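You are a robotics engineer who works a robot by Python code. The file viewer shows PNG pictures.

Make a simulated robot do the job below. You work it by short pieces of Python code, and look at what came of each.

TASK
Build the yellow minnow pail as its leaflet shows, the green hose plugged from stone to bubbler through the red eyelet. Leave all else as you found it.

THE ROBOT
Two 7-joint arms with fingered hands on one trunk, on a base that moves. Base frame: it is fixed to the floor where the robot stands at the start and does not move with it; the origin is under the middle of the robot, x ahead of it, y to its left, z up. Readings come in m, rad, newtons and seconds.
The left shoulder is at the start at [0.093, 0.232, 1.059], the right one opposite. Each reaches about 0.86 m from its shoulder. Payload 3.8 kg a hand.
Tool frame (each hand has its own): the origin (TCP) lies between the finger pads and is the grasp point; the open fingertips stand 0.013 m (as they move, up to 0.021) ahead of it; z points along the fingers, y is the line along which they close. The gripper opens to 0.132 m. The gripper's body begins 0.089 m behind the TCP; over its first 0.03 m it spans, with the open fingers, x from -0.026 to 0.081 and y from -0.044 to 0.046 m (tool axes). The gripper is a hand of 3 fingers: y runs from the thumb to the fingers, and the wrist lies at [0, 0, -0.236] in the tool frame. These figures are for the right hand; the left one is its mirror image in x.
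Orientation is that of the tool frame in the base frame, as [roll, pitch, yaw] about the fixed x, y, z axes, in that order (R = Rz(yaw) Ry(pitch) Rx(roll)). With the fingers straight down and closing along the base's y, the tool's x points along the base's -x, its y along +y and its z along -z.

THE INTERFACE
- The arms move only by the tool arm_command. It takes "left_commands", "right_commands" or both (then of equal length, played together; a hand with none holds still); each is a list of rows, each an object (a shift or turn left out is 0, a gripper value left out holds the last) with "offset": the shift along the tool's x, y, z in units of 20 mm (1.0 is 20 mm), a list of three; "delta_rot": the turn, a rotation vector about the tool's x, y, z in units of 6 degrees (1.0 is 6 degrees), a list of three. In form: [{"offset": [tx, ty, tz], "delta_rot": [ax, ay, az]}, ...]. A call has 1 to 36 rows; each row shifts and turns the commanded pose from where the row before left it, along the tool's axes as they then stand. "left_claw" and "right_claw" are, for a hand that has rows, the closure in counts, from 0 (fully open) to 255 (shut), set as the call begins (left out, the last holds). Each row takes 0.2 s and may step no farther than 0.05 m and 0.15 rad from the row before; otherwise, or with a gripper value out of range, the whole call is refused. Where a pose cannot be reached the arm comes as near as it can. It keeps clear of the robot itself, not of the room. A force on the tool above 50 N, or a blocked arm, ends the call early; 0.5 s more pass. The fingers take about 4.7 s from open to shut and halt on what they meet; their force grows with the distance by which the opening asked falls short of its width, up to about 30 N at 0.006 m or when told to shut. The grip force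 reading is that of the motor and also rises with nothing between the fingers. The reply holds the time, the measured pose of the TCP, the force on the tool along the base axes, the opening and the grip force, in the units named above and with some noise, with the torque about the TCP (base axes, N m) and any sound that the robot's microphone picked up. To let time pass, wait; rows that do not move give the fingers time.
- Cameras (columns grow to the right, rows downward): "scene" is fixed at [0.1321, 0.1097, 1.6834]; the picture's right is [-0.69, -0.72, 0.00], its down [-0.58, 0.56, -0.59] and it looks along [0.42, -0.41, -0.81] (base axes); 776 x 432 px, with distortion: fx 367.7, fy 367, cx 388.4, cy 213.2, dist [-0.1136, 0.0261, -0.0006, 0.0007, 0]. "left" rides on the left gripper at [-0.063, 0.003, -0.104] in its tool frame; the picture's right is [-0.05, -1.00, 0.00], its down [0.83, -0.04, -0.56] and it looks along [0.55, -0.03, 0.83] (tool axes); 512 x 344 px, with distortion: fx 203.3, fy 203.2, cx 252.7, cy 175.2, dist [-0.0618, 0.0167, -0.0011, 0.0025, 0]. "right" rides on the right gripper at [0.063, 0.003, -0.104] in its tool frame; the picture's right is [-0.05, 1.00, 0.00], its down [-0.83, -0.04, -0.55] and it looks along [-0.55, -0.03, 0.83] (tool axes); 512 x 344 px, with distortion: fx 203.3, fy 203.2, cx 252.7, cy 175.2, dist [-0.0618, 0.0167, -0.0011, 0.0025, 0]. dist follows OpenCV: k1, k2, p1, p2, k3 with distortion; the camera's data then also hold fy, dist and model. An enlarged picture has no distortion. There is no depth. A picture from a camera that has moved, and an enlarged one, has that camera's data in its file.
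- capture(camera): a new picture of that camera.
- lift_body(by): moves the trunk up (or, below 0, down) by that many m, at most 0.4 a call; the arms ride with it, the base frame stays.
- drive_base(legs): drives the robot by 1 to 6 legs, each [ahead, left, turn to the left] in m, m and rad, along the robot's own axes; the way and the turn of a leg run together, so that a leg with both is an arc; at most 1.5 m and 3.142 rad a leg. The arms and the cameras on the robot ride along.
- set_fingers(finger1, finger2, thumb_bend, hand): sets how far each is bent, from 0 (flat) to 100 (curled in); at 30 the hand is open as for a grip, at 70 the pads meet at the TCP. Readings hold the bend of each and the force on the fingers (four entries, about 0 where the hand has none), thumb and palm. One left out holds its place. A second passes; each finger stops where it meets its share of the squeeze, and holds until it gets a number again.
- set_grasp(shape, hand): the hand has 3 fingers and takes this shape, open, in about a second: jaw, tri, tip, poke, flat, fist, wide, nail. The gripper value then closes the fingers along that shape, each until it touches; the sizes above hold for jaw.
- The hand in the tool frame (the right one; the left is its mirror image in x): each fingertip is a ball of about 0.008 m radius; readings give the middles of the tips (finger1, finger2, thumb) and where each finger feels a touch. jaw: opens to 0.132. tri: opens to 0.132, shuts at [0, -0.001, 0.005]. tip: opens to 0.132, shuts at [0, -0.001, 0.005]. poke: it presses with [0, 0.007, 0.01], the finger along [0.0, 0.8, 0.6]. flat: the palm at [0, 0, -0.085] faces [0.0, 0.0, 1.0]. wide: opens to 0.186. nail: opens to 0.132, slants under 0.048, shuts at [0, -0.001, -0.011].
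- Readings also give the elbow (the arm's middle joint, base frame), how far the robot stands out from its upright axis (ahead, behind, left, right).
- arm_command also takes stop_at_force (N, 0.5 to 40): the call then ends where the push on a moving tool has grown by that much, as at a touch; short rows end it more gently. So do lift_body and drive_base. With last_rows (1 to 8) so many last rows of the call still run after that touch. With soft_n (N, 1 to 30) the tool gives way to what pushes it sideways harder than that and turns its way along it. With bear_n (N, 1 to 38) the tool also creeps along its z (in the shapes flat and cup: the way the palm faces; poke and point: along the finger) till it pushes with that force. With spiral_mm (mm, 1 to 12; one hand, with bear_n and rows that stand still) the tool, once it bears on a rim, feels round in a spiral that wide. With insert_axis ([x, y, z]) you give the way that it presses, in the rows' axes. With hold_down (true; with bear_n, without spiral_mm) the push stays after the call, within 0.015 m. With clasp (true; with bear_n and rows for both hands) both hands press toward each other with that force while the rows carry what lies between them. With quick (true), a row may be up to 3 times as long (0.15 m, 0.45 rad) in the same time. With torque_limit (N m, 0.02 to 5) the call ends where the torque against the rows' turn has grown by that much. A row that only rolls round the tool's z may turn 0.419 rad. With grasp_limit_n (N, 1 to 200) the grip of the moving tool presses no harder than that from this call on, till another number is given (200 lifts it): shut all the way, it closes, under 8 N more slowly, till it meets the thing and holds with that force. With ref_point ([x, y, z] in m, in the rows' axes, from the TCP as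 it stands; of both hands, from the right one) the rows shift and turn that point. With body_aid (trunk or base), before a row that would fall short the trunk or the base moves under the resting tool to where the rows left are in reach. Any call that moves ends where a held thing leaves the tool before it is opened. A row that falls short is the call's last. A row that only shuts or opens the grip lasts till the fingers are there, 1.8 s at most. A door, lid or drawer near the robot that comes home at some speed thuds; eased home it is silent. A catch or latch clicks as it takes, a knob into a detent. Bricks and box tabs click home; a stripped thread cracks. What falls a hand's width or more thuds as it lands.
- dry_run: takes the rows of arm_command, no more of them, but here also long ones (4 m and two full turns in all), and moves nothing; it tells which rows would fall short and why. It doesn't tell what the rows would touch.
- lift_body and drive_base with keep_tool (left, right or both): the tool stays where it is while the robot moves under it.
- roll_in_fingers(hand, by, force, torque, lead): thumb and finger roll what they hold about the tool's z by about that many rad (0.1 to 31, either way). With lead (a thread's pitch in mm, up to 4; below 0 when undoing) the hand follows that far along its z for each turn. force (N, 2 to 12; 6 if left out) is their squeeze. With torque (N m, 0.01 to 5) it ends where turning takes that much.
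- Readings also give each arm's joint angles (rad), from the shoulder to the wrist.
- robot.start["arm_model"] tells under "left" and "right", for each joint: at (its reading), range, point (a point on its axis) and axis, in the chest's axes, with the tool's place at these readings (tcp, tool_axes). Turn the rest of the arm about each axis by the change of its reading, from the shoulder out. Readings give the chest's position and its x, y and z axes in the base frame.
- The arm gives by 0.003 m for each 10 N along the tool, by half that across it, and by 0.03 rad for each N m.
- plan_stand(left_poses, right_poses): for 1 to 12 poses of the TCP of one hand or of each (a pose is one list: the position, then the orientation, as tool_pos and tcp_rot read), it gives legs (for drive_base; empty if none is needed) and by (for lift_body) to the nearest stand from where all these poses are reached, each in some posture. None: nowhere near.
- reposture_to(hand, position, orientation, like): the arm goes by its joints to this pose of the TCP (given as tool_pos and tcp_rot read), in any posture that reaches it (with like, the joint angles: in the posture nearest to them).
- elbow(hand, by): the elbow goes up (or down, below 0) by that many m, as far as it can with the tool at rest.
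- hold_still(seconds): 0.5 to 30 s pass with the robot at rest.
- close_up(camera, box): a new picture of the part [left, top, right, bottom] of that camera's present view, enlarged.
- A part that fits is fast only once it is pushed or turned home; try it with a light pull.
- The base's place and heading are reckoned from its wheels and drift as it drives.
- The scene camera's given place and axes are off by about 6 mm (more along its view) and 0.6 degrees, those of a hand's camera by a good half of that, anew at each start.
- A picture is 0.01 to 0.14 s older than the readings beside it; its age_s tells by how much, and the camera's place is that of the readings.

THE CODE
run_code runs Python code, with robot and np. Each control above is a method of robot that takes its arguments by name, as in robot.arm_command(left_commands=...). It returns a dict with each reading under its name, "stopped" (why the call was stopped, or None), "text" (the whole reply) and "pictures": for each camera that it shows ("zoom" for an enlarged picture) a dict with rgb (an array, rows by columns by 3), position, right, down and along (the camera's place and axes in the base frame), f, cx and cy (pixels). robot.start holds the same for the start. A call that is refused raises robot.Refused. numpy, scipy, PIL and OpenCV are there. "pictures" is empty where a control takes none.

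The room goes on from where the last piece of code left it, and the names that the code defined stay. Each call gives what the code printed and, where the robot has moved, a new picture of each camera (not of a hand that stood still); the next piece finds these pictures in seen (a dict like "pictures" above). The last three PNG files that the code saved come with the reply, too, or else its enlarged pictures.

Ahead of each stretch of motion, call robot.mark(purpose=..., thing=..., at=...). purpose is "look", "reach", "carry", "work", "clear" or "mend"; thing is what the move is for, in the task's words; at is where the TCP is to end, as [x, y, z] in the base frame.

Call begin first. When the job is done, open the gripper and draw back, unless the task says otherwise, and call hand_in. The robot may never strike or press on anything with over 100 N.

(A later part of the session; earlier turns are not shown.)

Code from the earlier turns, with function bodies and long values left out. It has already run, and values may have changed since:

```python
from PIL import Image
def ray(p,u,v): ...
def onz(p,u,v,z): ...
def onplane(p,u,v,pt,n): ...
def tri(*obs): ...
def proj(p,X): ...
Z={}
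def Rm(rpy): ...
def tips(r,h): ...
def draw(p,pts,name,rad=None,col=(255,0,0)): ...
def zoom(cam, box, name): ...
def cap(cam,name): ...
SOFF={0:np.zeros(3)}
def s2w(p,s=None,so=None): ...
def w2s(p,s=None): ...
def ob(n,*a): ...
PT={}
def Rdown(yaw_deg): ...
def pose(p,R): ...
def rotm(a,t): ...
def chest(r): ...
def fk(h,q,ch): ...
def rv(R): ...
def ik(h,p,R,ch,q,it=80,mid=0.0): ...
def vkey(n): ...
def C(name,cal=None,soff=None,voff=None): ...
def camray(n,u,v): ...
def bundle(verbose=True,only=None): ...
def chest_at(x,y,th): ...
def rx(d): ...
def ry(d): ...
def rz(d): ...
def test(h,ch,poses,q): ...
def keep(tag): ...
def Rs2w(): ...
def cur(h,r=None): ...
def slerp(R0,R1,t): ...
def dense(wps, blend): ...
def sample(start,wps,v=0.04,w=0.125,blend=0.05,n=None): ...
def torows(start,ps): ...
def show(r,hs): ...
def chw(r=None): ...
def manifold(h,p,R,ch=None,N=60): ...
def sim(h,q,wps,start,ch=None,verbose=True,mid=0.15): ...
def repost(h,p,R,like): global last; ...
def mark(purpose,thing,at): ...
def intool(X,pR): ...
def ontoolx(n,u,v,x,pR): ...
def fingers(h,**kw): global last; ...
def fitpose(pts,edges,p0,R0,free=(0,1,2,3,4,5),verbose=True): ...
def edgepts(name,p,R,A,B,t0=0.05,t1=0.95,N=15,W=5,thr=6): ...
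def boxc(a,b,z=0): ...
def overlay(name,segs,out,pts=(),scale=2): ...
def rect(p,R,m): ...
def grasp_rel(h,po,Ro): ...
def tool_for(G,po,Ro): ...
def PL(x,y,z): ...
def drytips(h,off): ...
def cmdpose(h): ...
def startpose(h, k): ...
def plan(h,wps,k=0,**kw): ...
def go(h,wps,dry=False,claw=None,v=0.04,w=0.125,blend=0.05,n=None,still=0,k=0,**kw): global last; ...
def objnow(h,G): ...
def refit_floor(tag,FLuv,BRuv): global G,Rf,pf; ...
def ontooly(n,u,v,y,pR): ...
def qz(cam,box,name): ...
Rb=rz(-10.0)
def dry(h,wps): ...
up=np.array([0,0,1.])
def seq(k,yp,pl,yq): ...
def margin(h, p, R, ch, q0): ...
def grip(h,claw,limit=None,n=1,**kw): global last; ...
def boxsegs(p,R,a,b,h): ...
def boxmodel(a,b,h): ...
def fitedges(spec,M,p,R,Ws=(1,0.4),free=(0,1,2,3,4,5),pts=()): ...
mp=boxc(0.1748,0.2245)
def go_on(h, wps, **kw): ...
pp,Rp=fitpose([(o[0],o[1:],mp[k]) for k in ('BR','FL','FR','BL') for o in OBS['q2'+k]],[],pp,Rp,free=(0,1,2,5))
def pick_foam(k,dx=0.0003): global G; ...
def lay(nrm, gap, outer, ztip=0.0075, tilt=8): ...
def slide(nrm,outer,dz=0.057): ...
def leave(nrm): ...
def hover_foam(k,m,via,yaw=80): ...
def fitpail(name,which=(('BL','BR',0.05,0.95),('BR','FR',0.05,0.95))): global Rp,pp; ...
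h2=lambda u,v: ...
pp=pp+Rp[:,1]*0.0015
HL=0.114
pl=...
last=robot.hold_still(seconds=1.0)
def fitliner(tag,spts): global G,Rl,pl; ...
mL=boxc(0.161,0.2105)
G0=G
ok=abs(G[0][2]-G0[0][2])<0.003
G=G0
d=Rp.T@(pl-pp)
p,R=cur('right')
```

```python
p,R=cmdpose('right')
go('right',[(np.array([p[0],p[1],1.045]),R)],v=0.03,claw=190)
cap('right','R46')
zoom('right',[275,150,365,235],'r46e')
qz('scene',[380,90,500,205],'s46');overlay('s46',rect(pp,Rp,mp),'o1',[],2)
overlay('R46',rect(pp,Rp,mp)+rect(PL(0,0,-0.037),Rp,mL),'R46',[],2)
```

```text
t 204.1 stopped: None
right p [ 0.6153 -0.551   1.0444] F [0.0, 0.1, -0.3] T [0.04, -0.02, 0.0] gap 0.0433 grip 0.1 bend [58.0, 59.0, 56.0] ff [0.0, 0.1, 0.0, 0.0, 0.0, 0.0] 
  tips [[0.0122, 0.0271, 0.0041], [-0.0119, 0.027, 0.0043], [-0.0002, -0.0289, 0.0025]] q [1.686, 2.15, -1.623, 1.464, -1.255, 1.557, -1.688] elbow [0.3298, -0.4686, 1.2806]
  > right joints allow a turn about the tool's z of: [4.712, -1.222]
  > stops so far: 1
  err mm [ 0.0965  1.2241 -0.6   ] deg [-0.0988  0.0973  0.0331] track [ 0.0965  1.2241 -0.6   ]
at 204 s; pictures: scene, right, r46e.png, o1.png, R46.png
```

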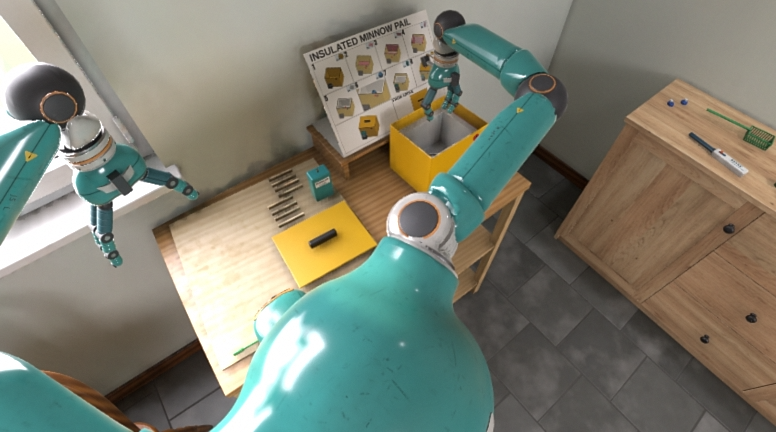

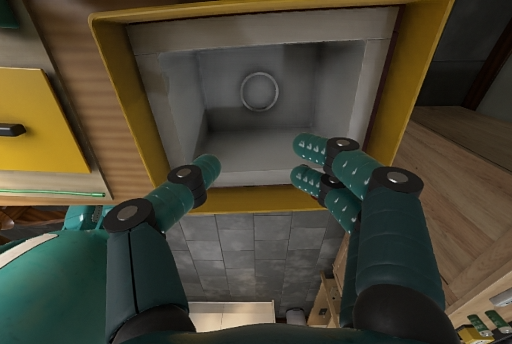

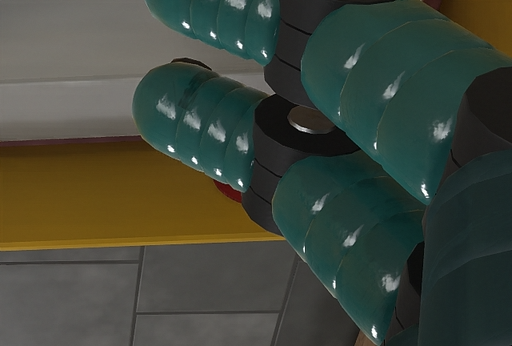

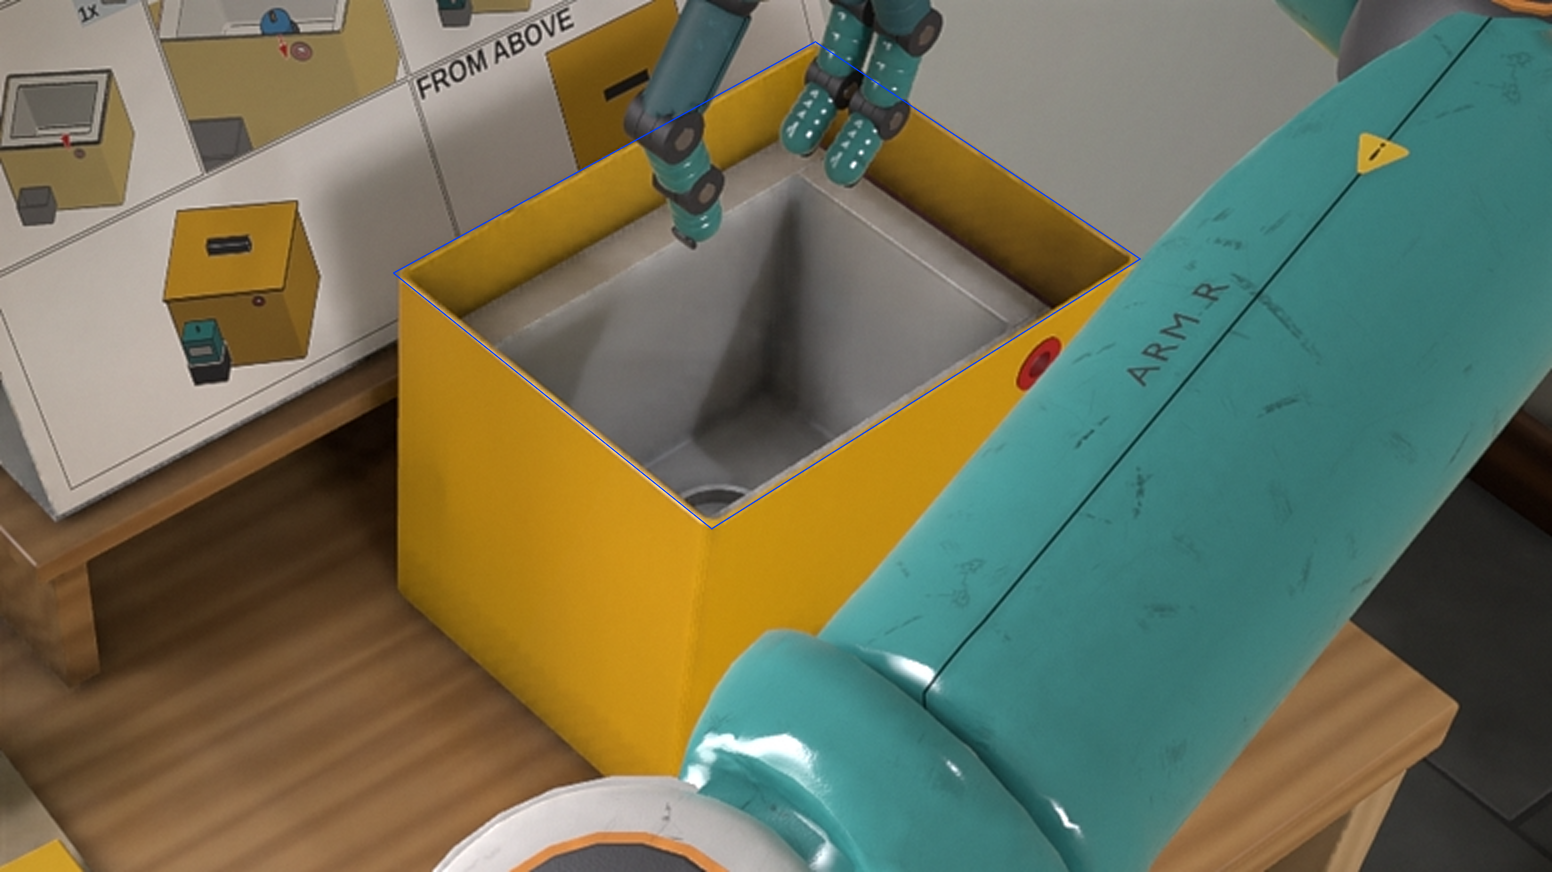

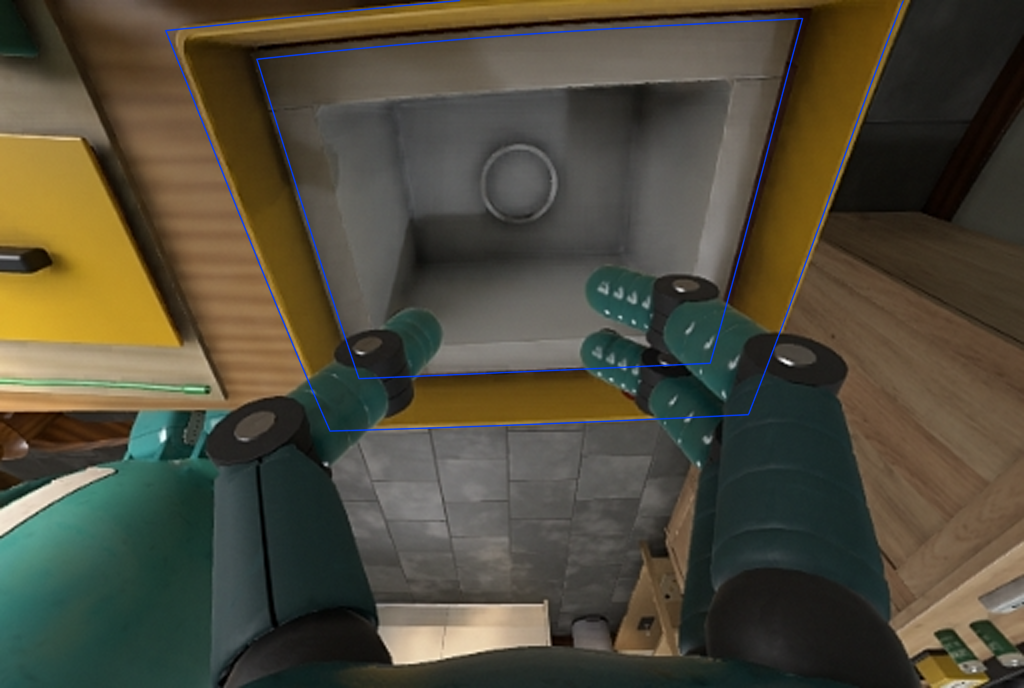

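```python
def mmpx(n,X):
    c=C(n);return 1000*((np.array(X)-c['position'])@c['along'])/c['f']
pp27=np.array([0.615,-0.5572,0.9945])
ey=pp27+Rp@np.array([-0.0835,-0.06,-0.0205])
print('eyelet outer/hole',283/2*mmpx('r27b',ey),140/2*mmpx('r27b',ey))
e=C('s_eye');p0=np.array([0.6115,-0.556,0.9948])
for uv in [(389,248),(412,210),(366,286),(402,230),(378,267)]:
    print(Rp.T@(onplane(e,*uv,p0+Rp@np.array([-0.0884,0,0]),Rp[:,0])-p0))
e=C('s26')
print('s26',Rp.T@(onplane(e,517.8,182,pp27+Rp@np.array([-0.0884,0,0]),Rp[:,0])-pp27))
l=C('l_hose');z=PT['hoseR'][2];print(PT['hoseR'],PT['hoseRc'],PT['hoseL'],PT['hoseLc'],PT['stnip'],PT['bubnip'],PT['bdFR'])
ax=PT['hoseRc']-PT['hoseR'];ax/=np.linalg.norm(ax)
def dline(c,uv,P,a):
    o,d=ray(c,*uv);n=np.cross(d,a);n/=np.linalg.norm(n);return 1000*(o-P)@n
print('cuff',dline(l,(258,176),PT['hoseR'],ax)-dline(l,(240,219),PT['hoseR'],ax),'hose',dline(l,(150,151),PT['hoseR'],ax)-dline(l,(141,180),PT['hoseR'],ax))
print('cuff len',[(onz(l,*uv,z)-PT['hoseR'])@ax for uv in [(285,206),(216,186),(201,182)]])
f=C('s1_stone');k=mmpx('s1_stone',PT['stnip']);print('stone px',k,'nip',33*k,27*k,21*k,'blue',185*k,'base',255*k)
sx=PT['stnip'];print([onplane(f,*uv,sx,[1,0,0]) for uv in [(359,154),(365,165),(375,183)]])
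print('ring',[(40*mmpx('R38',[0.8685,0.0787,0.836])),45*mmpx('R38',[0.8685,0.0787,0.836])])
Image.fromarray(Z['r7c']['rgb'][50:110,195:285]).resize((900,600),Image.BICUBIC).save('crop.png')
zoom('left',[262,85,312,120],'l47s');zoom('left',[210,88,260,122],'l47c');
```

```text
eyelet outer/hole 23.502477237192718 11.626667184476963
[-0.0884 -0.0623 -0.0218]
[-0.0884 -0.0686 -0.012 ]
[-0.0884 -0.056  -0.0317]
[-0.0884 -0.0663 -0.0177]
[-0.0884 -0.0594 -0.0269]
s26 [-0.0884 -0.0608 -0.0223]
[ 0.4558 -0.209   0.8323] [ 0.4595 -0.1823  0.8334] [0.5289 0.2167 0.833 ] [0.5248 0.1911 0.8307] [0.5582 0.0673 0.8686] [ 0.762  -0.228   0.9381] [ 0.4346 -0.2151  0.8259]
cuff 9.862134445283242 hose 6.354977326611055
cuff len [np.float64(-0.0004387219147593758), np.float64(0.021799650775658777), np.float64(0.026538471052172705)]
stone px 0.1700406398313464 nip 5.611341114434431 4.591097275446353 3.5708534364582745 blue 31.457518368799086 base 43.36036315699333
[array([0.5582, 0.0672, 0.8687]), array([0.5582, 0.0673, 0.8643]), array([0.5582, 0.0675, 0.8568])]
ring [np.float64(48.65836502162982), np.float64(54.74066064933355)]
at 204 s; pictures: crop.png, l47s.png, l47c.png
```

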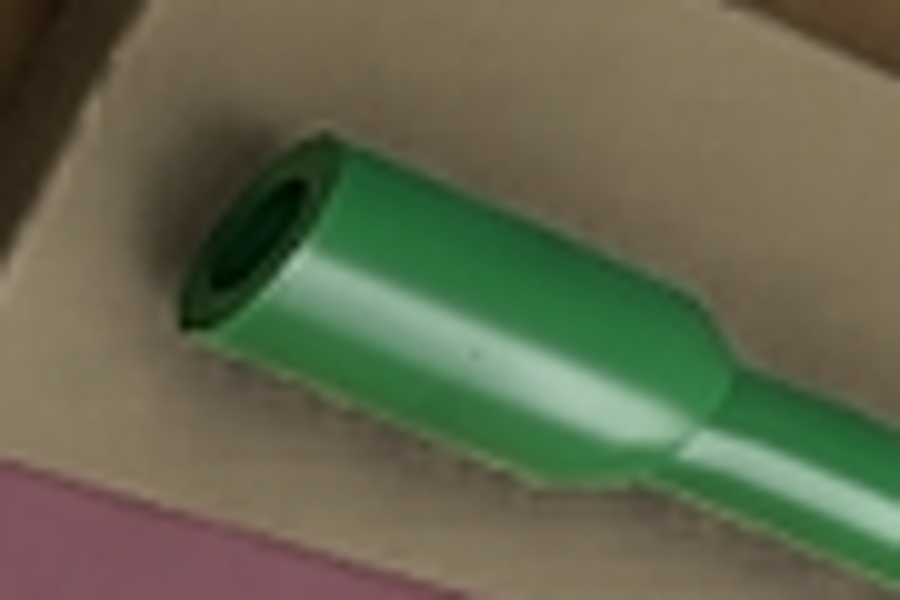

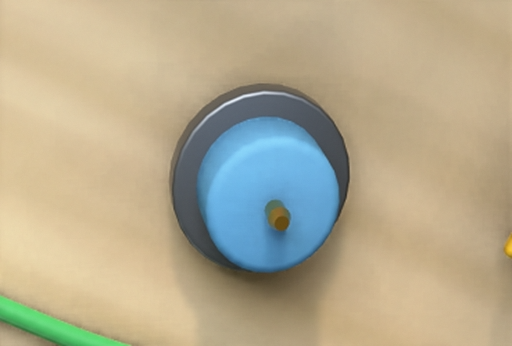

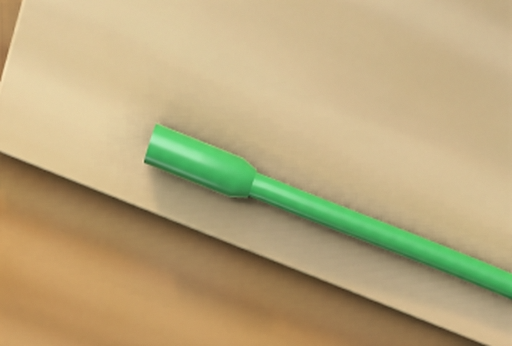

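```python
def Rhor(yaw,roll=0,pitch=0,h='left'):
    # fingers horizontal toward 'yaw', camera up; pitch>0 points the fingers down
    z=rz(yaw)@np.array([1.,0,0]);x=-up if h=='left' else up
    R=np.array([x,np.cross(z,x),z]).T
    return rotm(np.cross(up,z),np.radians(pitch))@R@rz(roll)
qL=np.array(last['left_joint angles'])
for stx in [(0.11,0.0,0),(0.13,-0.05,0)]:
    ch=chest_at(*stx);p,R,_,_=fk('left',qL,ch);print(stx,p)
    A=np.array([0.526,0.196,0.83]);S=PT['stnip']
    sim('left',qL,[(A+0.05*up,Rdown(-100)),(A,Rdown(-100)),(A+0.05*up,Rdown(-100)),(S+0.05*up,Rhor(-80)),(S+0.008*up,Rhor(-80,-20)),(S+[0,0.05,0.06],Rhor(-80)),(S+0.05*up,Rdown(-100)@ry(15)),(S+0.3*up,Rdown(-100)@ry(15))],(p,R),ch)
print(Rdown(-100),(Rdown(-100)@ry(15))[:,2],Rhor(-100))
```

```text
(0.11, 0.0, 0) [0.4825 0.0338 1.232 ]
   [0.526 0.196 0.88 ] [ 1.54  1.16 -1.45  2.02 -1.62  1.31 -2.12] 0.0 elbow [0.39 0.45 1.19]
   [0.526 0.196 0.83 ] [ 1.46  1.1  -1.51  1.97 -1.72  1.24 -2.11] 0.0 elbow [0.4  0.45 1.17]
   [0.526 0.196 0.88 ] [ 1.55  1.16 -1.47  2.02 -1.62  1.3  -2.12] 0.0 elbow [0.39 0.45 1.2 ]
   [0.558 0.067 0.919] [ 0.41  0.58 -0.26  1.69 -1.05  1.   -2.98] 0.0 elbow [0.24 0.4  0.9 ]
   [0.558 0.067 0.877] [ 0.38  0.5  -0.24  1.57 -1.08  1.07 -2.74] 0.0 elbow [0.23 0.38 0.89]
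   [0.558 0.117 0.929] [ 0.36  0.51 -0.04  1.67 -1.13  1.22 -2.91] 0.0 elbow [0.22 0.39 0.89]
   [0.558 0.067 0.919] [ 1.63  0.61 -1.31  1.69 -1.71  1.76 -1.91] 0.0 elbow [0.47 0.3  1.16]
   [0.558 0.067 1.169] [ 2.24  0.73 -1.43  1.47 -1.18  1.88 -2.1 ] 0.0 elbow [0.43 0.28 1.36]
(0.13, -0.05, 0) [ 0.5025 -0.0162  1.232 ]
   [0.526 0.196 0.88 ] [ 1.46  1.32 -1.42  2.11 -1.63  1.29 -2.2 ] 0.0 elbow [0.37 0.44 1.2 ]
   [0.526 0.196 0.83 ] [ 1.38  1.26 -1.47  2.06 -1.74  1.22 -2.18] 0.0 elbow [0.38 0.43 1.17]
   [0.526 0.196 0.88 ] [ 1.47  1.32 -1.43  2.11 -1.63  1.29 -2.2 ] 0.0 elbow [0.37 0.44 1.2 ]
   [0.558 0.067 0.919] [ 0.31  0.59 -0.12  1.72 -1.04  1.13 -2.98] 0.0 elbow [0.23 0.36 0.9 ]
   [0.558 0.067 0.877] [ 0.3   0.52 -0.11  1.6  -1.07  1.2  -2.74] 0.0 elbow [0.22 0.34 0.89]
   [0.558 0.117 0.929] [ 0.29  0.53  0.1   1.67 -1.1   1.35 -2.92] 0.0 elbow [0.22 0.35 0.89]
   [0.558 0.067 0.919] [ 1.55  0.75 -1.25  1.87 -1.74  1.8  -1.89] 0.0 elbow [0.48 0.3  1.16]
   [0.558 0.067 1.169] [ 2.21  0.89 -1.39  1.66 -1.17  1.89 -2.08] 0.0 elbow [0.43 0.28 1.36]
[[ 0.1736  0.9848  0.    ]
 [ 0.9848 -0.1736  0.    ]
 [ 0.      0.     -1.    ]] [ 0.0449  0.2549 -0.9659] [[ 0.      0.9848 -0.1736]
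 [ 0.     -0.1736 -0.9848]
 [-1.      0.      0.    ]]
at 204 s; pictures: none, as the robot has not moved
```

```python
pp=pp-Rp[:,1]*0.0004
mark('reach','green hose',[0.526,0.196,0.83])
r=robot.drive_base(legs=[[-0.127,-0.076,-0.167]]);last=r
SOFF[3]=SOFF[2].copy();cur_stand=3
show(r,['right','left']);print(r['robot x, y, heading'])
cap('left','L48');cap('right','R48')
zoom('left',[150,0,420,110],'l48');zoom('right',[0,0,230,160],'r48');zoom('scene',[225,275,325,365],'s48');
```

```text
t 206.1 stopped: None
right p [ 0.3945 -0.6846  1.0438] F [-0.5, -0.2, 0.3] T [-0.04, -0.04, 0.02] gap 0.0468 grip 0.2 bend [56.0, 56.0, 56.0] ff [0.0, 0.0, 0.0, 0.0, 0.1, 0.0] 
  tips [[0.0117, 0.0314, 0.0047], [-0.012, 0.0311, 0.0056], [0.0001, -0.0325, 0.0038]] q [1.686, 2.15, -1.625, 1.464, -1.253, 1.557, -1.688] elbow [0.1267, -0.5565, 1.2797]
left p [0.4967 0.0172 1.2298] F [0.0, 0.2, 0.6] T [-0.06, 0.01, 0.01] gap 0.1318 grip 0.0 bend [30.0, 30.0, 30.0] ff [0.1, 0.0, 0.1, 0.1, 0.0, 0.1] 
  tips [[-0.0112, 0.0735, 0.0053], [0.0119, 0.0744, 0.0051], [-0.0003, -0.0756, 0.0044]] q [2.093, 0.737, -0.923, 1.599, -1.114, 2.012, -0.065] elbow [0.4468, 0.2775, 1.3322]
  > stops so far: 1
[0.1247, -0.0166, 0.004]
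at 206 s; pictures: scene, right, left, l48.png, r48.png, s48.png
```

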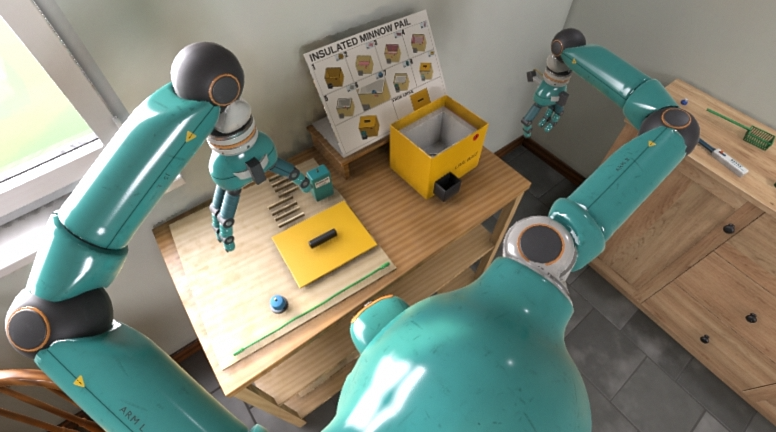

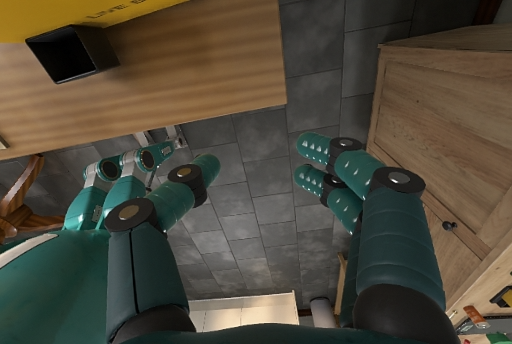

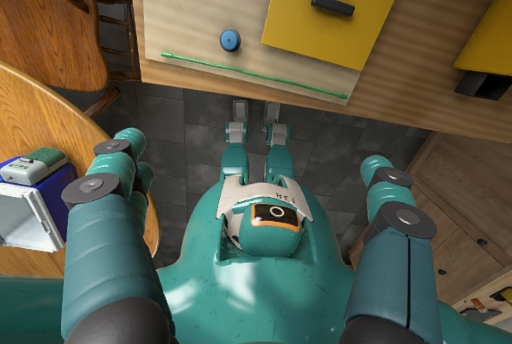

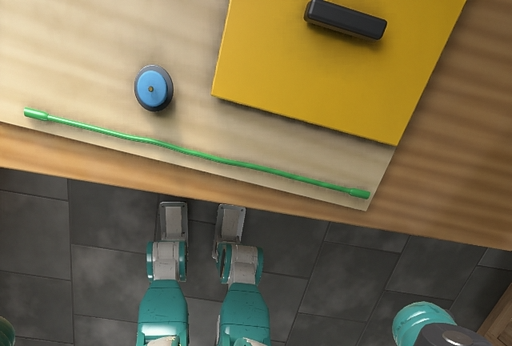

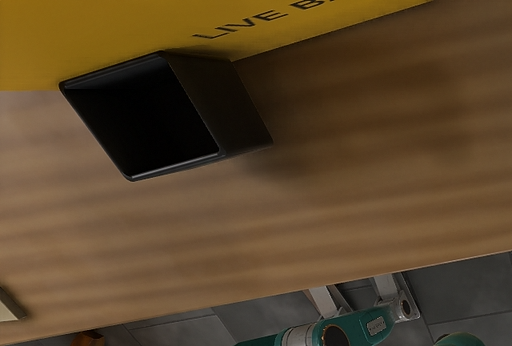

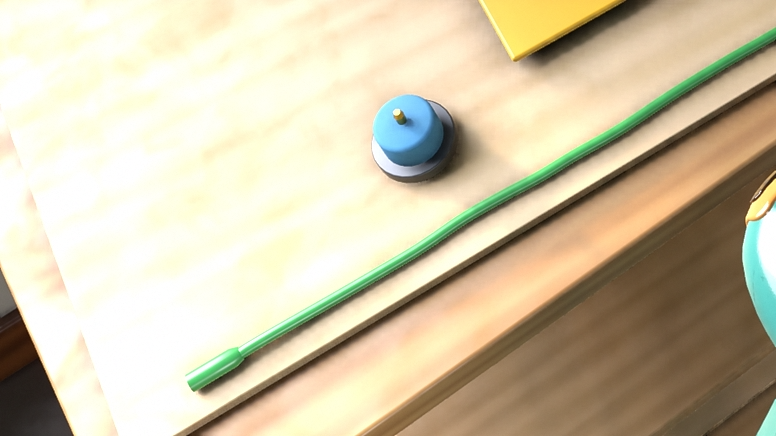

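```python
ob('lidFL',('l48',211,95));ob('lidFR',('l48',398,146));ob('bdFR',('l48',366,210.5));ob('stnip',('l48',151,89));ob('hoseL',('l48',24.5,111.5),('s48',189.5,382));ob('hoseR',('l48',369,195));ob('hoseLc',('s48',243,351.5))
ob('stnip',('l47s',281,222.5));ob('hoseL',('l47c',149.5,143.5));ob('hoseLc',('l47c',254,184))
bundle(only=['lidFL','lidFR','bdFR','bdFL','stnip','hoseL','hoseLc','hoseR'])
tA=onz(C('l47c'),149.5,143.5,0.8315);cA=onz(C('l47c'),254,184,0.8315);hA=onz(C('l47c'),340,215,0.8305);print(tA,cA,hA)
dA=(tA-hA);dA[2]=0;dA/=np.linalg.norm(dA);yA=np.degrees(np.arctan2(dA[1],dA[0]))-180;print(yA,Rdown(yA)[:,0])
gA=tA-dA*0.0205
last=robot.set_grasp(shape='nail',hand='left')
go('left',[(gA+0.09*up,Rdown(yA)),(gA+0.03*up,Rdown(yA))],v=0.03,w=0.12,blend=0.04,claw=214,still=2)
cap('left','L49');zoom('left',[190,100,330,230],'l49');zoom('scene',[205,300,285,380],'s49');
```

```text
bdFR [ 0.4345 -0.215   0.826 ] [0.2 0.7 0.2 0.8 0.9 0.6]
bdFL [0.5189 0.2561 0.8255] [0.2 0.6]
lidFR [ 0.5147 -0.2218  0.8415] [0.3 0.7 0.7 0.9 1.5 0.2 0.8]
hoseR [ 0.4557 -0.2089  0.8325] [0.4 0.1 0.4 0.3 0.5 0.8]
hoseL [0.529  0.2167 0.8329] [0.4 1.9 0.8 0.7 1.4 1.2 0.5 0.2]
hoseLc [0.5245 0.1906 0.8313] [0.8 0.7 0.7 0.4 0.6 0.1]
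stnip [0.5578 0.0674 0.8692] [0.3 0.5 1.1 0.2 1.1 0.4 0.1]
lidFL [0.5552 0.0027 0.8411] [0.6 0.6 0.8 0.6 0.7 1.  0.6]
{'scene': array([ 0.0051,  0.0058,  0.0014,  0.0011, -0.0021, -0.0018]), 'right': array([-0.0025, -0.0004, -0.004 , -0.0034, -0.0023,  0.0056]), 'left': array([-0.0013, -0.0005,  0.0024, -0.0029, -0.0026,  0.0007])} {0: array([0., 0., 0.]), 1: array([ 0.0033, -0.0015, -0.0025]), 2: array([ 0.0022, -0.002 , -0.0048]), 3: array([-0.0006, -0.0049, -0.0105])} cost 51.44619665654614
[0.5288 0.2167 0.8315] [0.5246 0.1905 0.8315] [0.5213 0.1686 0.8305]
-98.86006198173318 [0.154  0.9881 0.    ]
t 211.0 stopped: None
left p [0.5244 0.1954 0.8619] F [-0.5, -0.2, 0.5] T [-0.01, 0.0, 0.02] gap 0.0203 grip 0.0 bend [70.0, 70.0, 53.0] ff [0.0, 0.0, 0.1, 0.0, 0.0, 0.0] 
  tips [[-0.0123, 0.0184, -0.0107], [0.0123, 0.0179, -0.0108], [0.0001, -0.0197, -0.0125]] q [1.309, 1.176, -1.244, 2.058, -1.724, 1.405, -2.117] elbow [0.3802, 0.4582, 1.1526]
  > left_mean force: [0.29, -0.13, 0.02]
  > right_mean force: [0.37, -0.03, 0.07]
  > left joints allow a turn about the tool's z of: [0.873, -5.236]
  > stops so far: 1
  err mm [-1.2918 -1.0861  0.4   ] deg [0.1449 0.1858 0.0212] track [-1.2918 -1.0861  0.4   ]
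at 211 s; pictures: scene, left, L49.png, l49.png, s49.png
```

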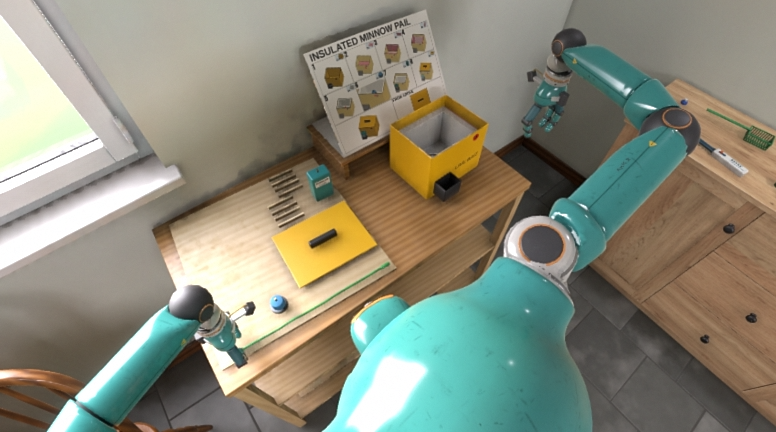

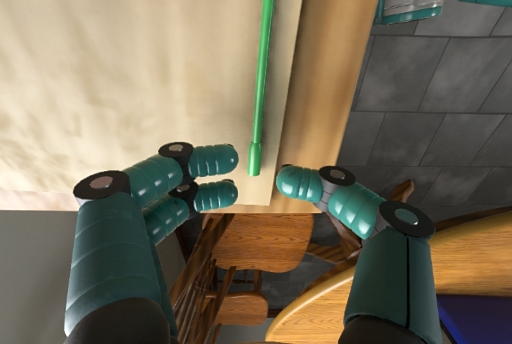

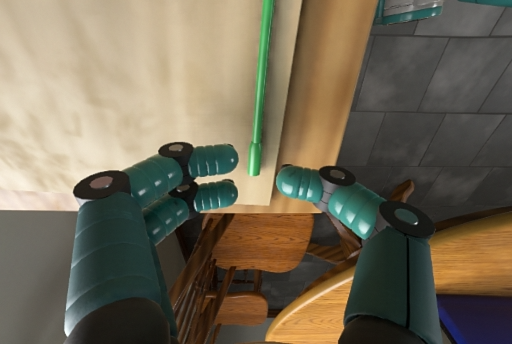

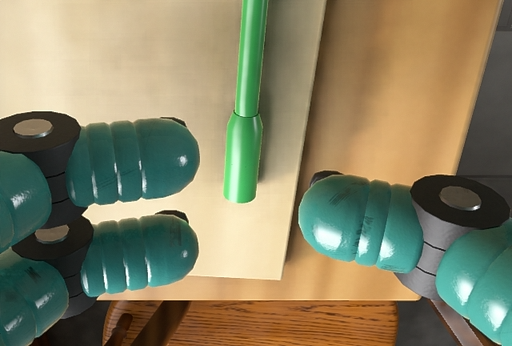

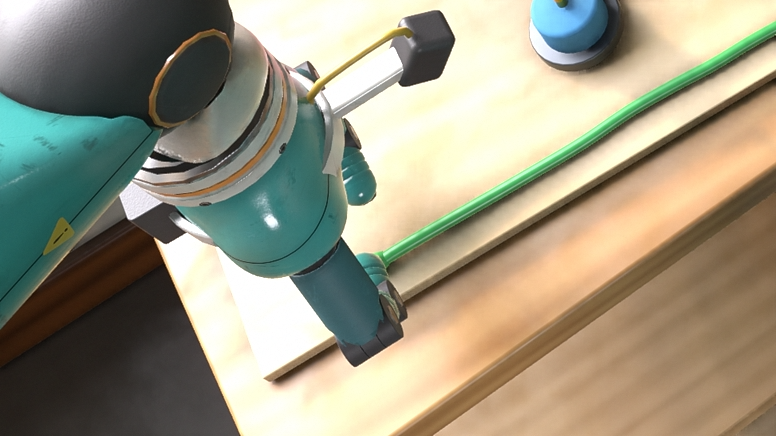

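```python
import inspect
cap('left','L50'); cap('scene','S50')
print(cur('left'))
```

```text
(array([0.5244, 0.1954, 0.8619]), array([[ 0.1537,  0.9881, -0.0032],
       [ 0.9881, -0.1537,  0.0025],
       [ 0.002 , -0.0036, -1.    ]]))
at 211 s; pictures: L50.png, S50.png
```

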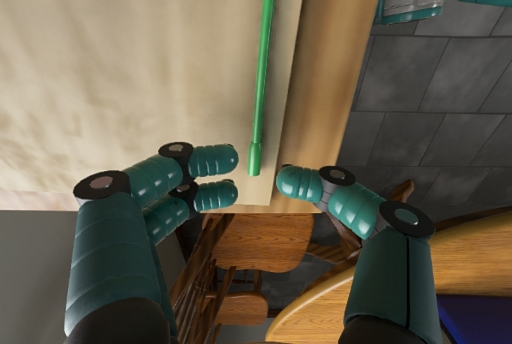

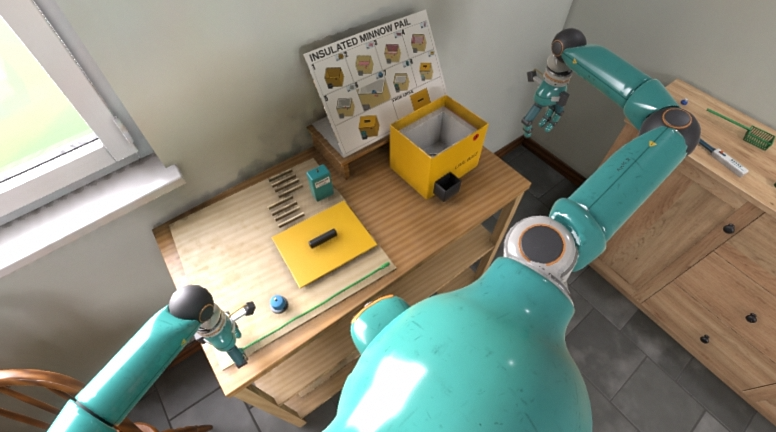

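```python
z=zoom('left',[180,110,330,220],'l50')
print(z['rgb'].shape)
print(gA,tA,dA)
```

```text
(346, 512, 3)
[0.5256 0.1965 0.8315] [0.5288 0.2167 0.8315] [0.154  0.9881 0.    ]
at 211 s; pictures: l50.png
```

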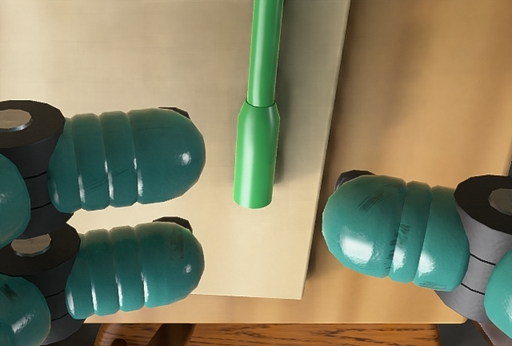

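```python
pR=cur('left')
for nm,(u,v,zz) in dict(tip=(252,200,0.8315),junc=(262,104,0.8310),hose=(268,0,0.830),e1=(349,0,0.8268),e2=(302,298,0.8268),e3=(200,294,0.8268)).items():
    X=onz(C('l50'),u,v,zz);print(nm,X,1000*intool(X,pR))
print(last['left_fingertips'],last['left_bend'])
print(last['text'])
```

```text
tip [0.5274 0.2204 0.8315] [25.1548 -0.7409 30.4532]
junc [0.5224 0.195  0.831 ] [-0.7646 -1.7082 30.9049]
hose [0.519  0.1721 0.83  ] [-23.8821  -1.5989  31.8582]
e1 [0.5018 0.1749 0.8268] [-23.8151 -18.9738  35.1208]
e2 [0.5169 0.2588 0.8268] [ 61.4322 -17.0238  35.2843]
e3 [0.5459 0.2542 0.8268] [61.3176 12.3964 35.1784]
[[-0.0123, 0.0184, -0.0107], [0.0123, 0.0179, -0.0108], [0.0001, -0.0197, -0.0125]] [70.0, 70.0, 53.0]
time: 211.0
left_tool_pos: [0.5197, 0.2, 0.8619]
left_tcp_rot: [-3.138, -0.002, 1.427]
left_wrist_force: [-0.5, -0.2, 0.5]
left_mean force: [0.29, -0.13, 0.02]
left_wrist_torque: [-0.01, 0.0, 0.02]
left_finger_gap: 0.0203
left_finger_force: 0.0
left_shape: nail
left_bend: [70.0, 70.0, 53.0]
left_finger forces: [0.0, 0.0, 0.1, 0.0, 0.0, 0.0]
left_fingertips: [[-0.0123, 0.0184, -0.0107], [0.0123, 0.0179, -0.0108], [0.0001, -0.0197, -0.0125]]
left_joint angles: [1.309, 1.176, -1.244, 2.058, -1.724, 1.405, -2.117]
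left_elbow: [0.3802, 0.4582, 1.1526]
right_tool_pos: [0.3942, -0.6846, 1.0443]
right_tcp_rot: [-3.137, 0.011, -0.224]
right_wrist_force: [-0.5, -0.1, -0.5]
right_mean force: [0.37, -0.03, 0.07]
right_wrist_torque: [0.03, 0.03, -0.03]
right_finger_gap: 0.0468
right_finger_force: 0.2
right_shape: wide
right_bend: [56.0, 56.0, 56.0]
right_finger forces: [0.0, 0.0, 0.1, 0.0, 0.0, 0.0]
right_fingertips: [[0.0117, 0.0314, 0.0047], [-0.012, 0.0311, 0.0056], [0.0001, -0.0325, 0.0038]]
right_joint angles: [1.686, 2.149, -1.627, 1.464, -1.253, 1.555, -1.688]
right_elbow: [0.128, -0.557, 1.28]
left joints allow a turn about the tool's z of: [0.873, -5.236]
trunk travel left (down, up): [-0.465, 0.017]
robot x, y, heading: [0.1245, -0.0167, 0.004]
stands out: [0.472, 0.28, 0.539, 0.739]
chest position: [0.119, -0.0169, 1.17]
chest axes: [[0.9799, 0.0066, -0.1993], [-0.0067, 1.0, 0.0], [0.1993, 0.0013, 0.9799]]
stops so far: 1
at 211 s; pictures: none, as the robot has not moved
```

```python
z=zoom('left',[212,130,298,188],'l50b')
for nm,(u,v,zz) in dict(top=(252,208,0.8364),l=(234,202,0.8315),r=(271,203,0.8315)).items():
    X=onz(C('l50'),u,v,zz);print(nm,X,1000*intool(X,pR))
```

```text
top [0.5273 0.2195 0.8364] [24.2498 -0.6977 25.5512]
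l [0.5319 0.2206 0.8315] [25.9715  3.7268 30.4388]
r [0.5227 0.2218 0.8315] [25.8246 -5.5392 30.4718]
at 211 s; pictures: l50b.png
```

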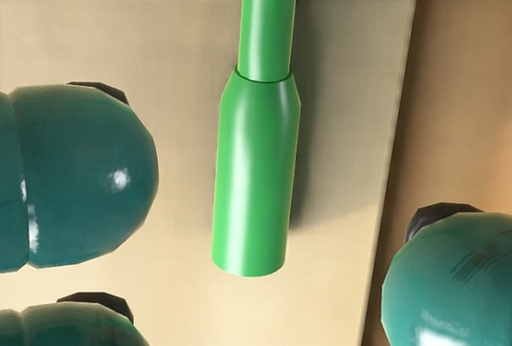

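```python
pR=cur('left')
tA2=pR[0]+pR[1]@np.array([0.0245,-0.0008,0.0304])
gA=tA2-0.0195*dA+pR[1][:,1]*0.0006
print(gA)
mark('reach','green hose',[gA[0],gA[1],0.827])
go('left',[(np.array([gA[0],gA[1],0.840]),Rdown(yA))],claw=224,v=0.01,k=1)
cap('left','L51');zoom('left',[212,135,298,193],'l51')
```

```text
[0.5248 0.2005 0.8315]
t 212.0 stopped: None
left p [0.5255 0.2026 0.8383] F [-0.6, -0.1, -0.8] T [0.0, -0.03, 0.0] gap 0.0138 grip 0.1 bend [71.0, 71.0, 56.0] ff [0.0, 0.0, 0.1, 0.0, 0.1, 0.0] 
  tips [[-0.0121, 0.0153, -0.0109], [0.012, 0.0152, -0.0104], [0.0003, -0.0156, -0.0122]] q [1.265, 1.175, -1.26, 2.042, -1.77, 1.361, -2.135] elbow [0.3726, 0.4636, 1.142]
  > left joints allow a turn about the tool's z of: [0.873, -5.411]
  > stops so far: 1
  err mm [ 0.7103  2.1388 -1.7   ] deg [-0.2404 -0.0553  0.1931] track [ 0.5485  0.7103 -0.8029]
at 212 s; pictures: scene, left, L51.png, l51.png
```

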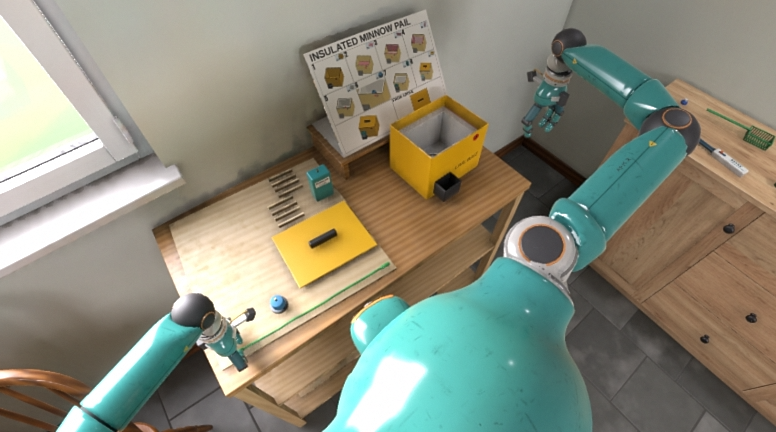

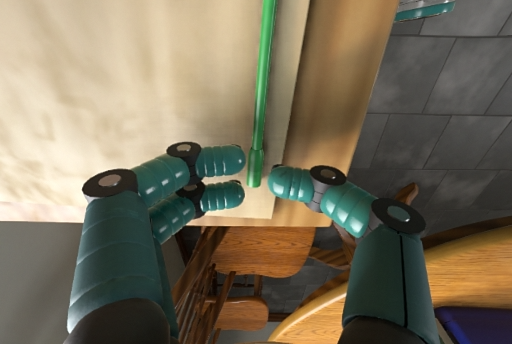

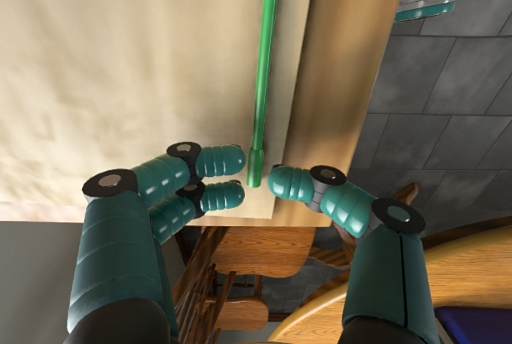

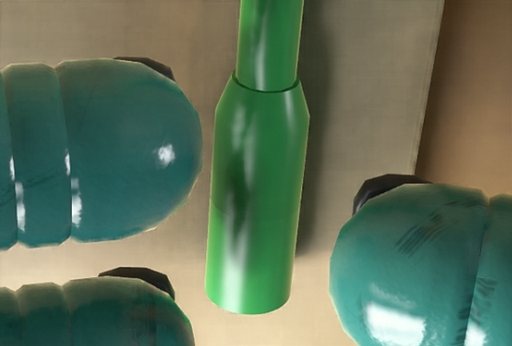

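```python
pR=cur('left')
for nm,a,b in (('top',(249,277),(248,315)),('l',(212,262),(205,295)),('r',(284,265),(290,298)),('jtop',(263,82),(266,92))):
    X,e=tri((C('l50b'),*a),(C('l51'),*b));print(nm,X,e,1000*intool(X,pR))
for nm,(u,v,zz) in dict(top=(248,315,0.8364),l=(205,295,0.8315),r=(290,298,0.8315),jl=(233,76,0.8315),jr=(300,82,0.8315),e1=(444,0,0.8268),e2=(418,172,0.8268)).items():
    X=onz(C('l51'),u,v,zz);print(nm,X,1000*intool(X,pR))
```

```text
top [0.5286 0.227  0.8255] [0.0007, 0.0007] [24.6466 -0.6827 12.6569]
l [0.5338 0.2263 0.8219] [0.0008, 0.0008] [24.7181  4.5721 16.3116]
r [0.5238 0.2335 0.8138] [0.0006, 0.0006] [30.364  -6.3713 24.3265]
jtop [0.5246 0.2108 0.7984] [0.0007, 0.0007] [ 8.1312 -2.173  39.8868]
top [0.5284 0.2187 0.8364] [16.3222  0.4482  1.8354]
l [0.5334 0.219  0.8315] [17.4516  5.3141  6.7387]
r [0.5238 0.2204 0.8315] [17.3768 -4.4042  6.7235]
jl [0.5272 0.192  0.8315] [-10.221    3.2871   6.8462]
jr [0.5205 0.1933 0.8315] [-9.8889 -3.5519  6.834 ]
e1 [0.5053 0.1879 0.8268] [-17.5016 -17.841   11.5417]
e2 [0.5084 0.208  0.8268] [  2.7876 -17.7781  11.4606]
at 212 s; pictures: none, as the robot has not moved
```

```python
pR=cur('left')
t1=pR[0]+pR[1]@np.array([-0.0025,0.0002,0.006])
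t2=t1-0.009*up
go('left',[(t1,pR[1]),(t2,pR[1])],v=0.003,k=1,blend=0.002,stop_at_force=2.5)
zoom('left',[212,140,298,198],'l52')
```

```text
t 213.7 stopped: None
left p [0.5243 0.1976 0.8245] F [-1.0, -0.1, 0.3] T [0.02, -0.04, 0.04] gap 0.0149 grip 0.0 bend [71.0, 71.0, 55.0] ff [0.1, 0.0, 0.0, 0.0, 0.6, 0.0] 
  tips [[-0.0121, 0.0164, -0.011], [0.0122, 0.0156, -0.0116], [-0.0002, -0.017, -0.0113]] q [1.246, 1.152, -1.276, 2.026, -1.801, 1.346, -2.128] elbow [0.378, 0.4567, 1.131]
  > left_touch: [-, -, [-0.0011, -0.0171, -0.0026]]
  > left joints allow a turn about the tool's z of: [0.873, -5.411]
  > stops so far: 1
  err mm [-1.0791 -2.4604  1.1896] deg [0. 0. 0.] track [-1.0473 -1.5482  0.3402]
at 214 s; pictures: scene, left, l52.png
```

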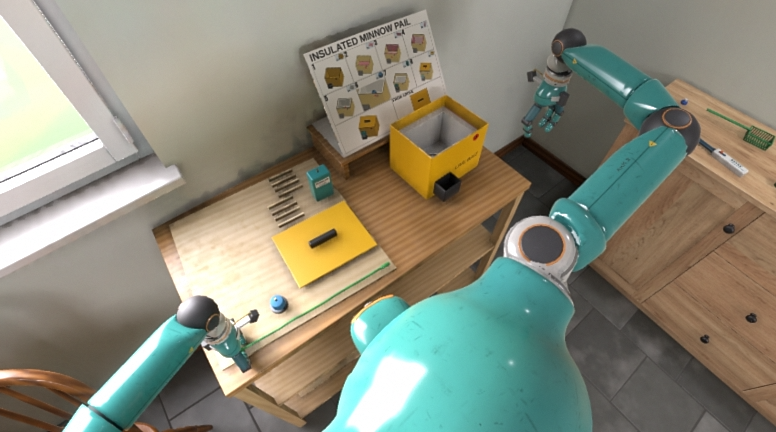

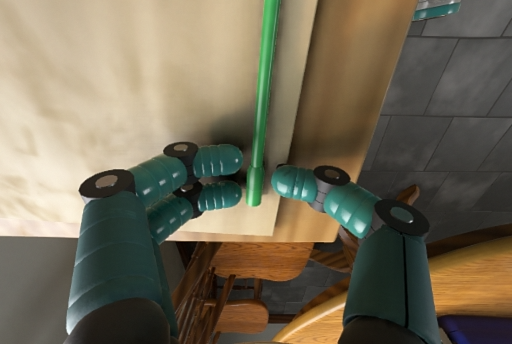

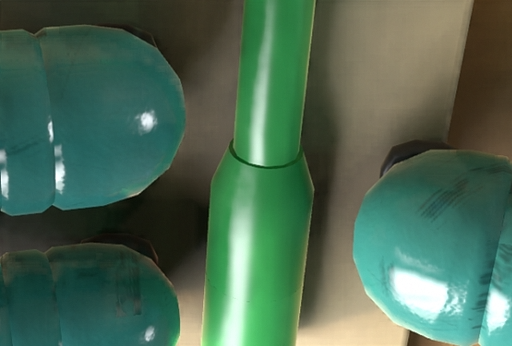

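```python
zoom('left',[212,155,298,213],'l53')
pR=cur('left')
for nm,(u,v,zz) in dict(jl=(230,145,0.832),jr=(303,153,0.832)).items():
    X=onz(C('l52'),u,v,zz);print(nm,X,1000*intool(X,pR))
print(1000*(cmdpose('left')[0]-pR[0]))
```

```text
jl [0.5263 0.1925 0.832 ] [-4.7768  2.8287 -7.4765]
jr [0.5197 0.194  0.832 ] [-4.2579 -3.9341 -7.4893]
[1.178  1.5094 0.1812]
at 214 s; pictures: scene, l53.png
```

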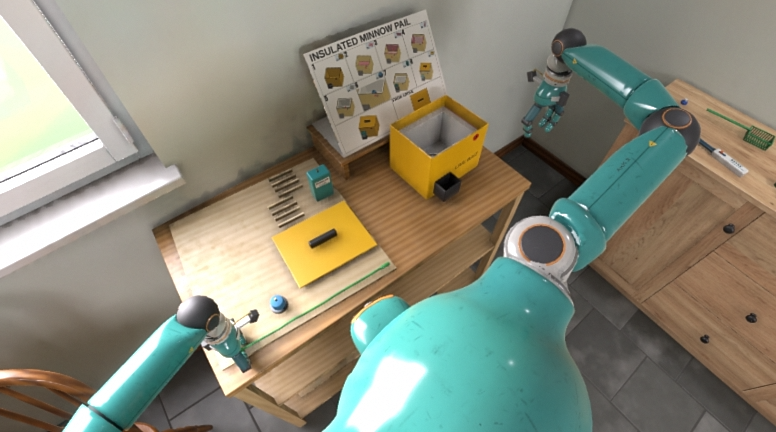

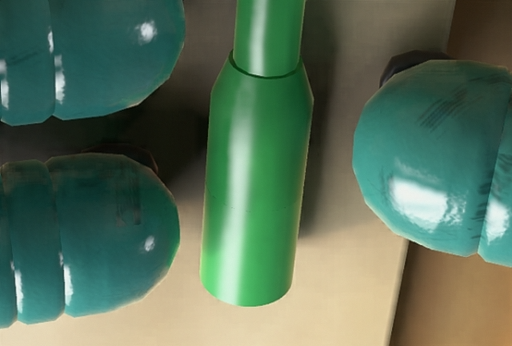

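```python
rows=[{'offset':[0.06,0.0,0]},{'offset':[0.05,0.0,0]},{'offset':[0,0,0]}]
r=robot.arm_command(left_commands=rows,bear_n=3);last=r;show(r,['left'])
zoom('left',[212,155,298,213],'l54')
print(1000*(cmdpose('left')[0]-cur('left')[0]))
```

```text
t 214.8 stopped: None
left p [0.5263 0.2002 0.8243] F [-1.2, 0.0, 3.8] T [0.02, 0.01, 0.03] gap 0.0163 grip 0.1 bend [71.0, 71.0, 55.0] ff [0.2, 0.5, 0.1, 0.0, 2.5, 0.0] 
  tips [[-0.0121, 0.0164, -0.011], [0.0122, 0.0156, -0.0116], [-0.0002, -0.017, -0.0113]] q [1.243, 1.155, -1.274, 2.025, -1.801, 1.342, -2.135] elbow [0.3784, 0.4595, 1.1311]
  > left_touch: [-, [0.0122, 0.0162, -0.0018], [-0.0003, -0.0173, -0.0028]]
  > left joints allow a turn about the tool's z of: [0.873, -5.411]
  > stops so far: 1
[-0.8237  1.6022 -0.284 ]
at 215 s; pictures: scene, l54.png
```

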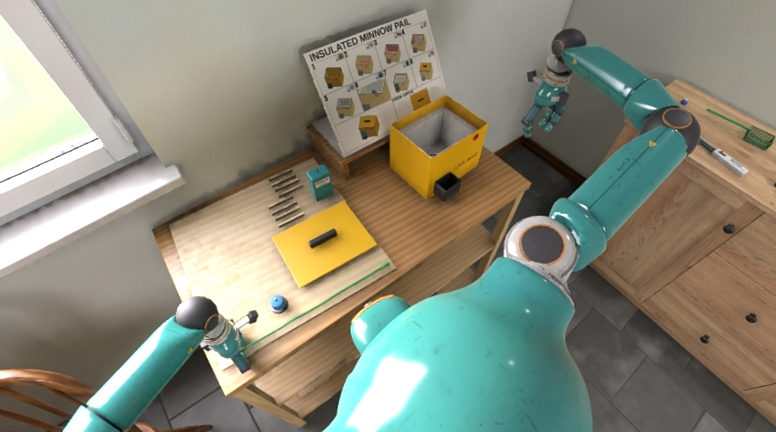

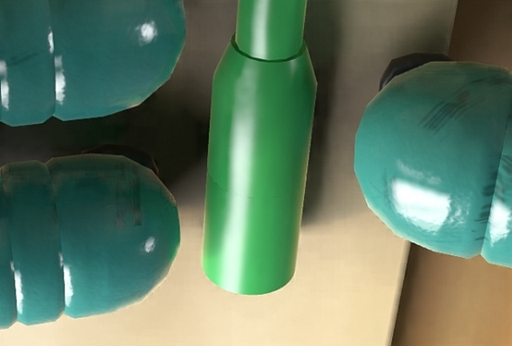

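```python
r=grip('left',255,limit=5,n=1,bear_n=3)
zoom('left',[212,145,298,203],'l55')
```

```text
t 216.0 stopped: None
left p [0.5267 0.2006 0.8243] F [-0.6, -0.2, 2.8] T [0.03, 0.01, -0.01] gap 0.0042 grip 5.1 bend [75.0, 74.0, 89.0] ff [1.7, 2.6, 0.0, 0.1, 4.4, 0.0] 
  tips [[-0.0125, 0.0075, -0.0106], [0.0125, 0.0092, -0.0101], [-0.0006, -0.0114, -0.0128]] q [1.243, 1.157, -1.274, 2.023, -1.801, 1.342, -2.135] elbow [0.3784, 0.4595, 1.1311]
  > left_touch: [[-0.0101, 0.0056, -0.0054], [0.0114, 0.0045, -0.0083], [-0.0002, -0.0054, -0.0088]]
  > left joints allow a turn about the tool's z of: [0.873, -5.411]
  > stops so far: 1
at 216 s; pictures: scene, left, l55.png
```

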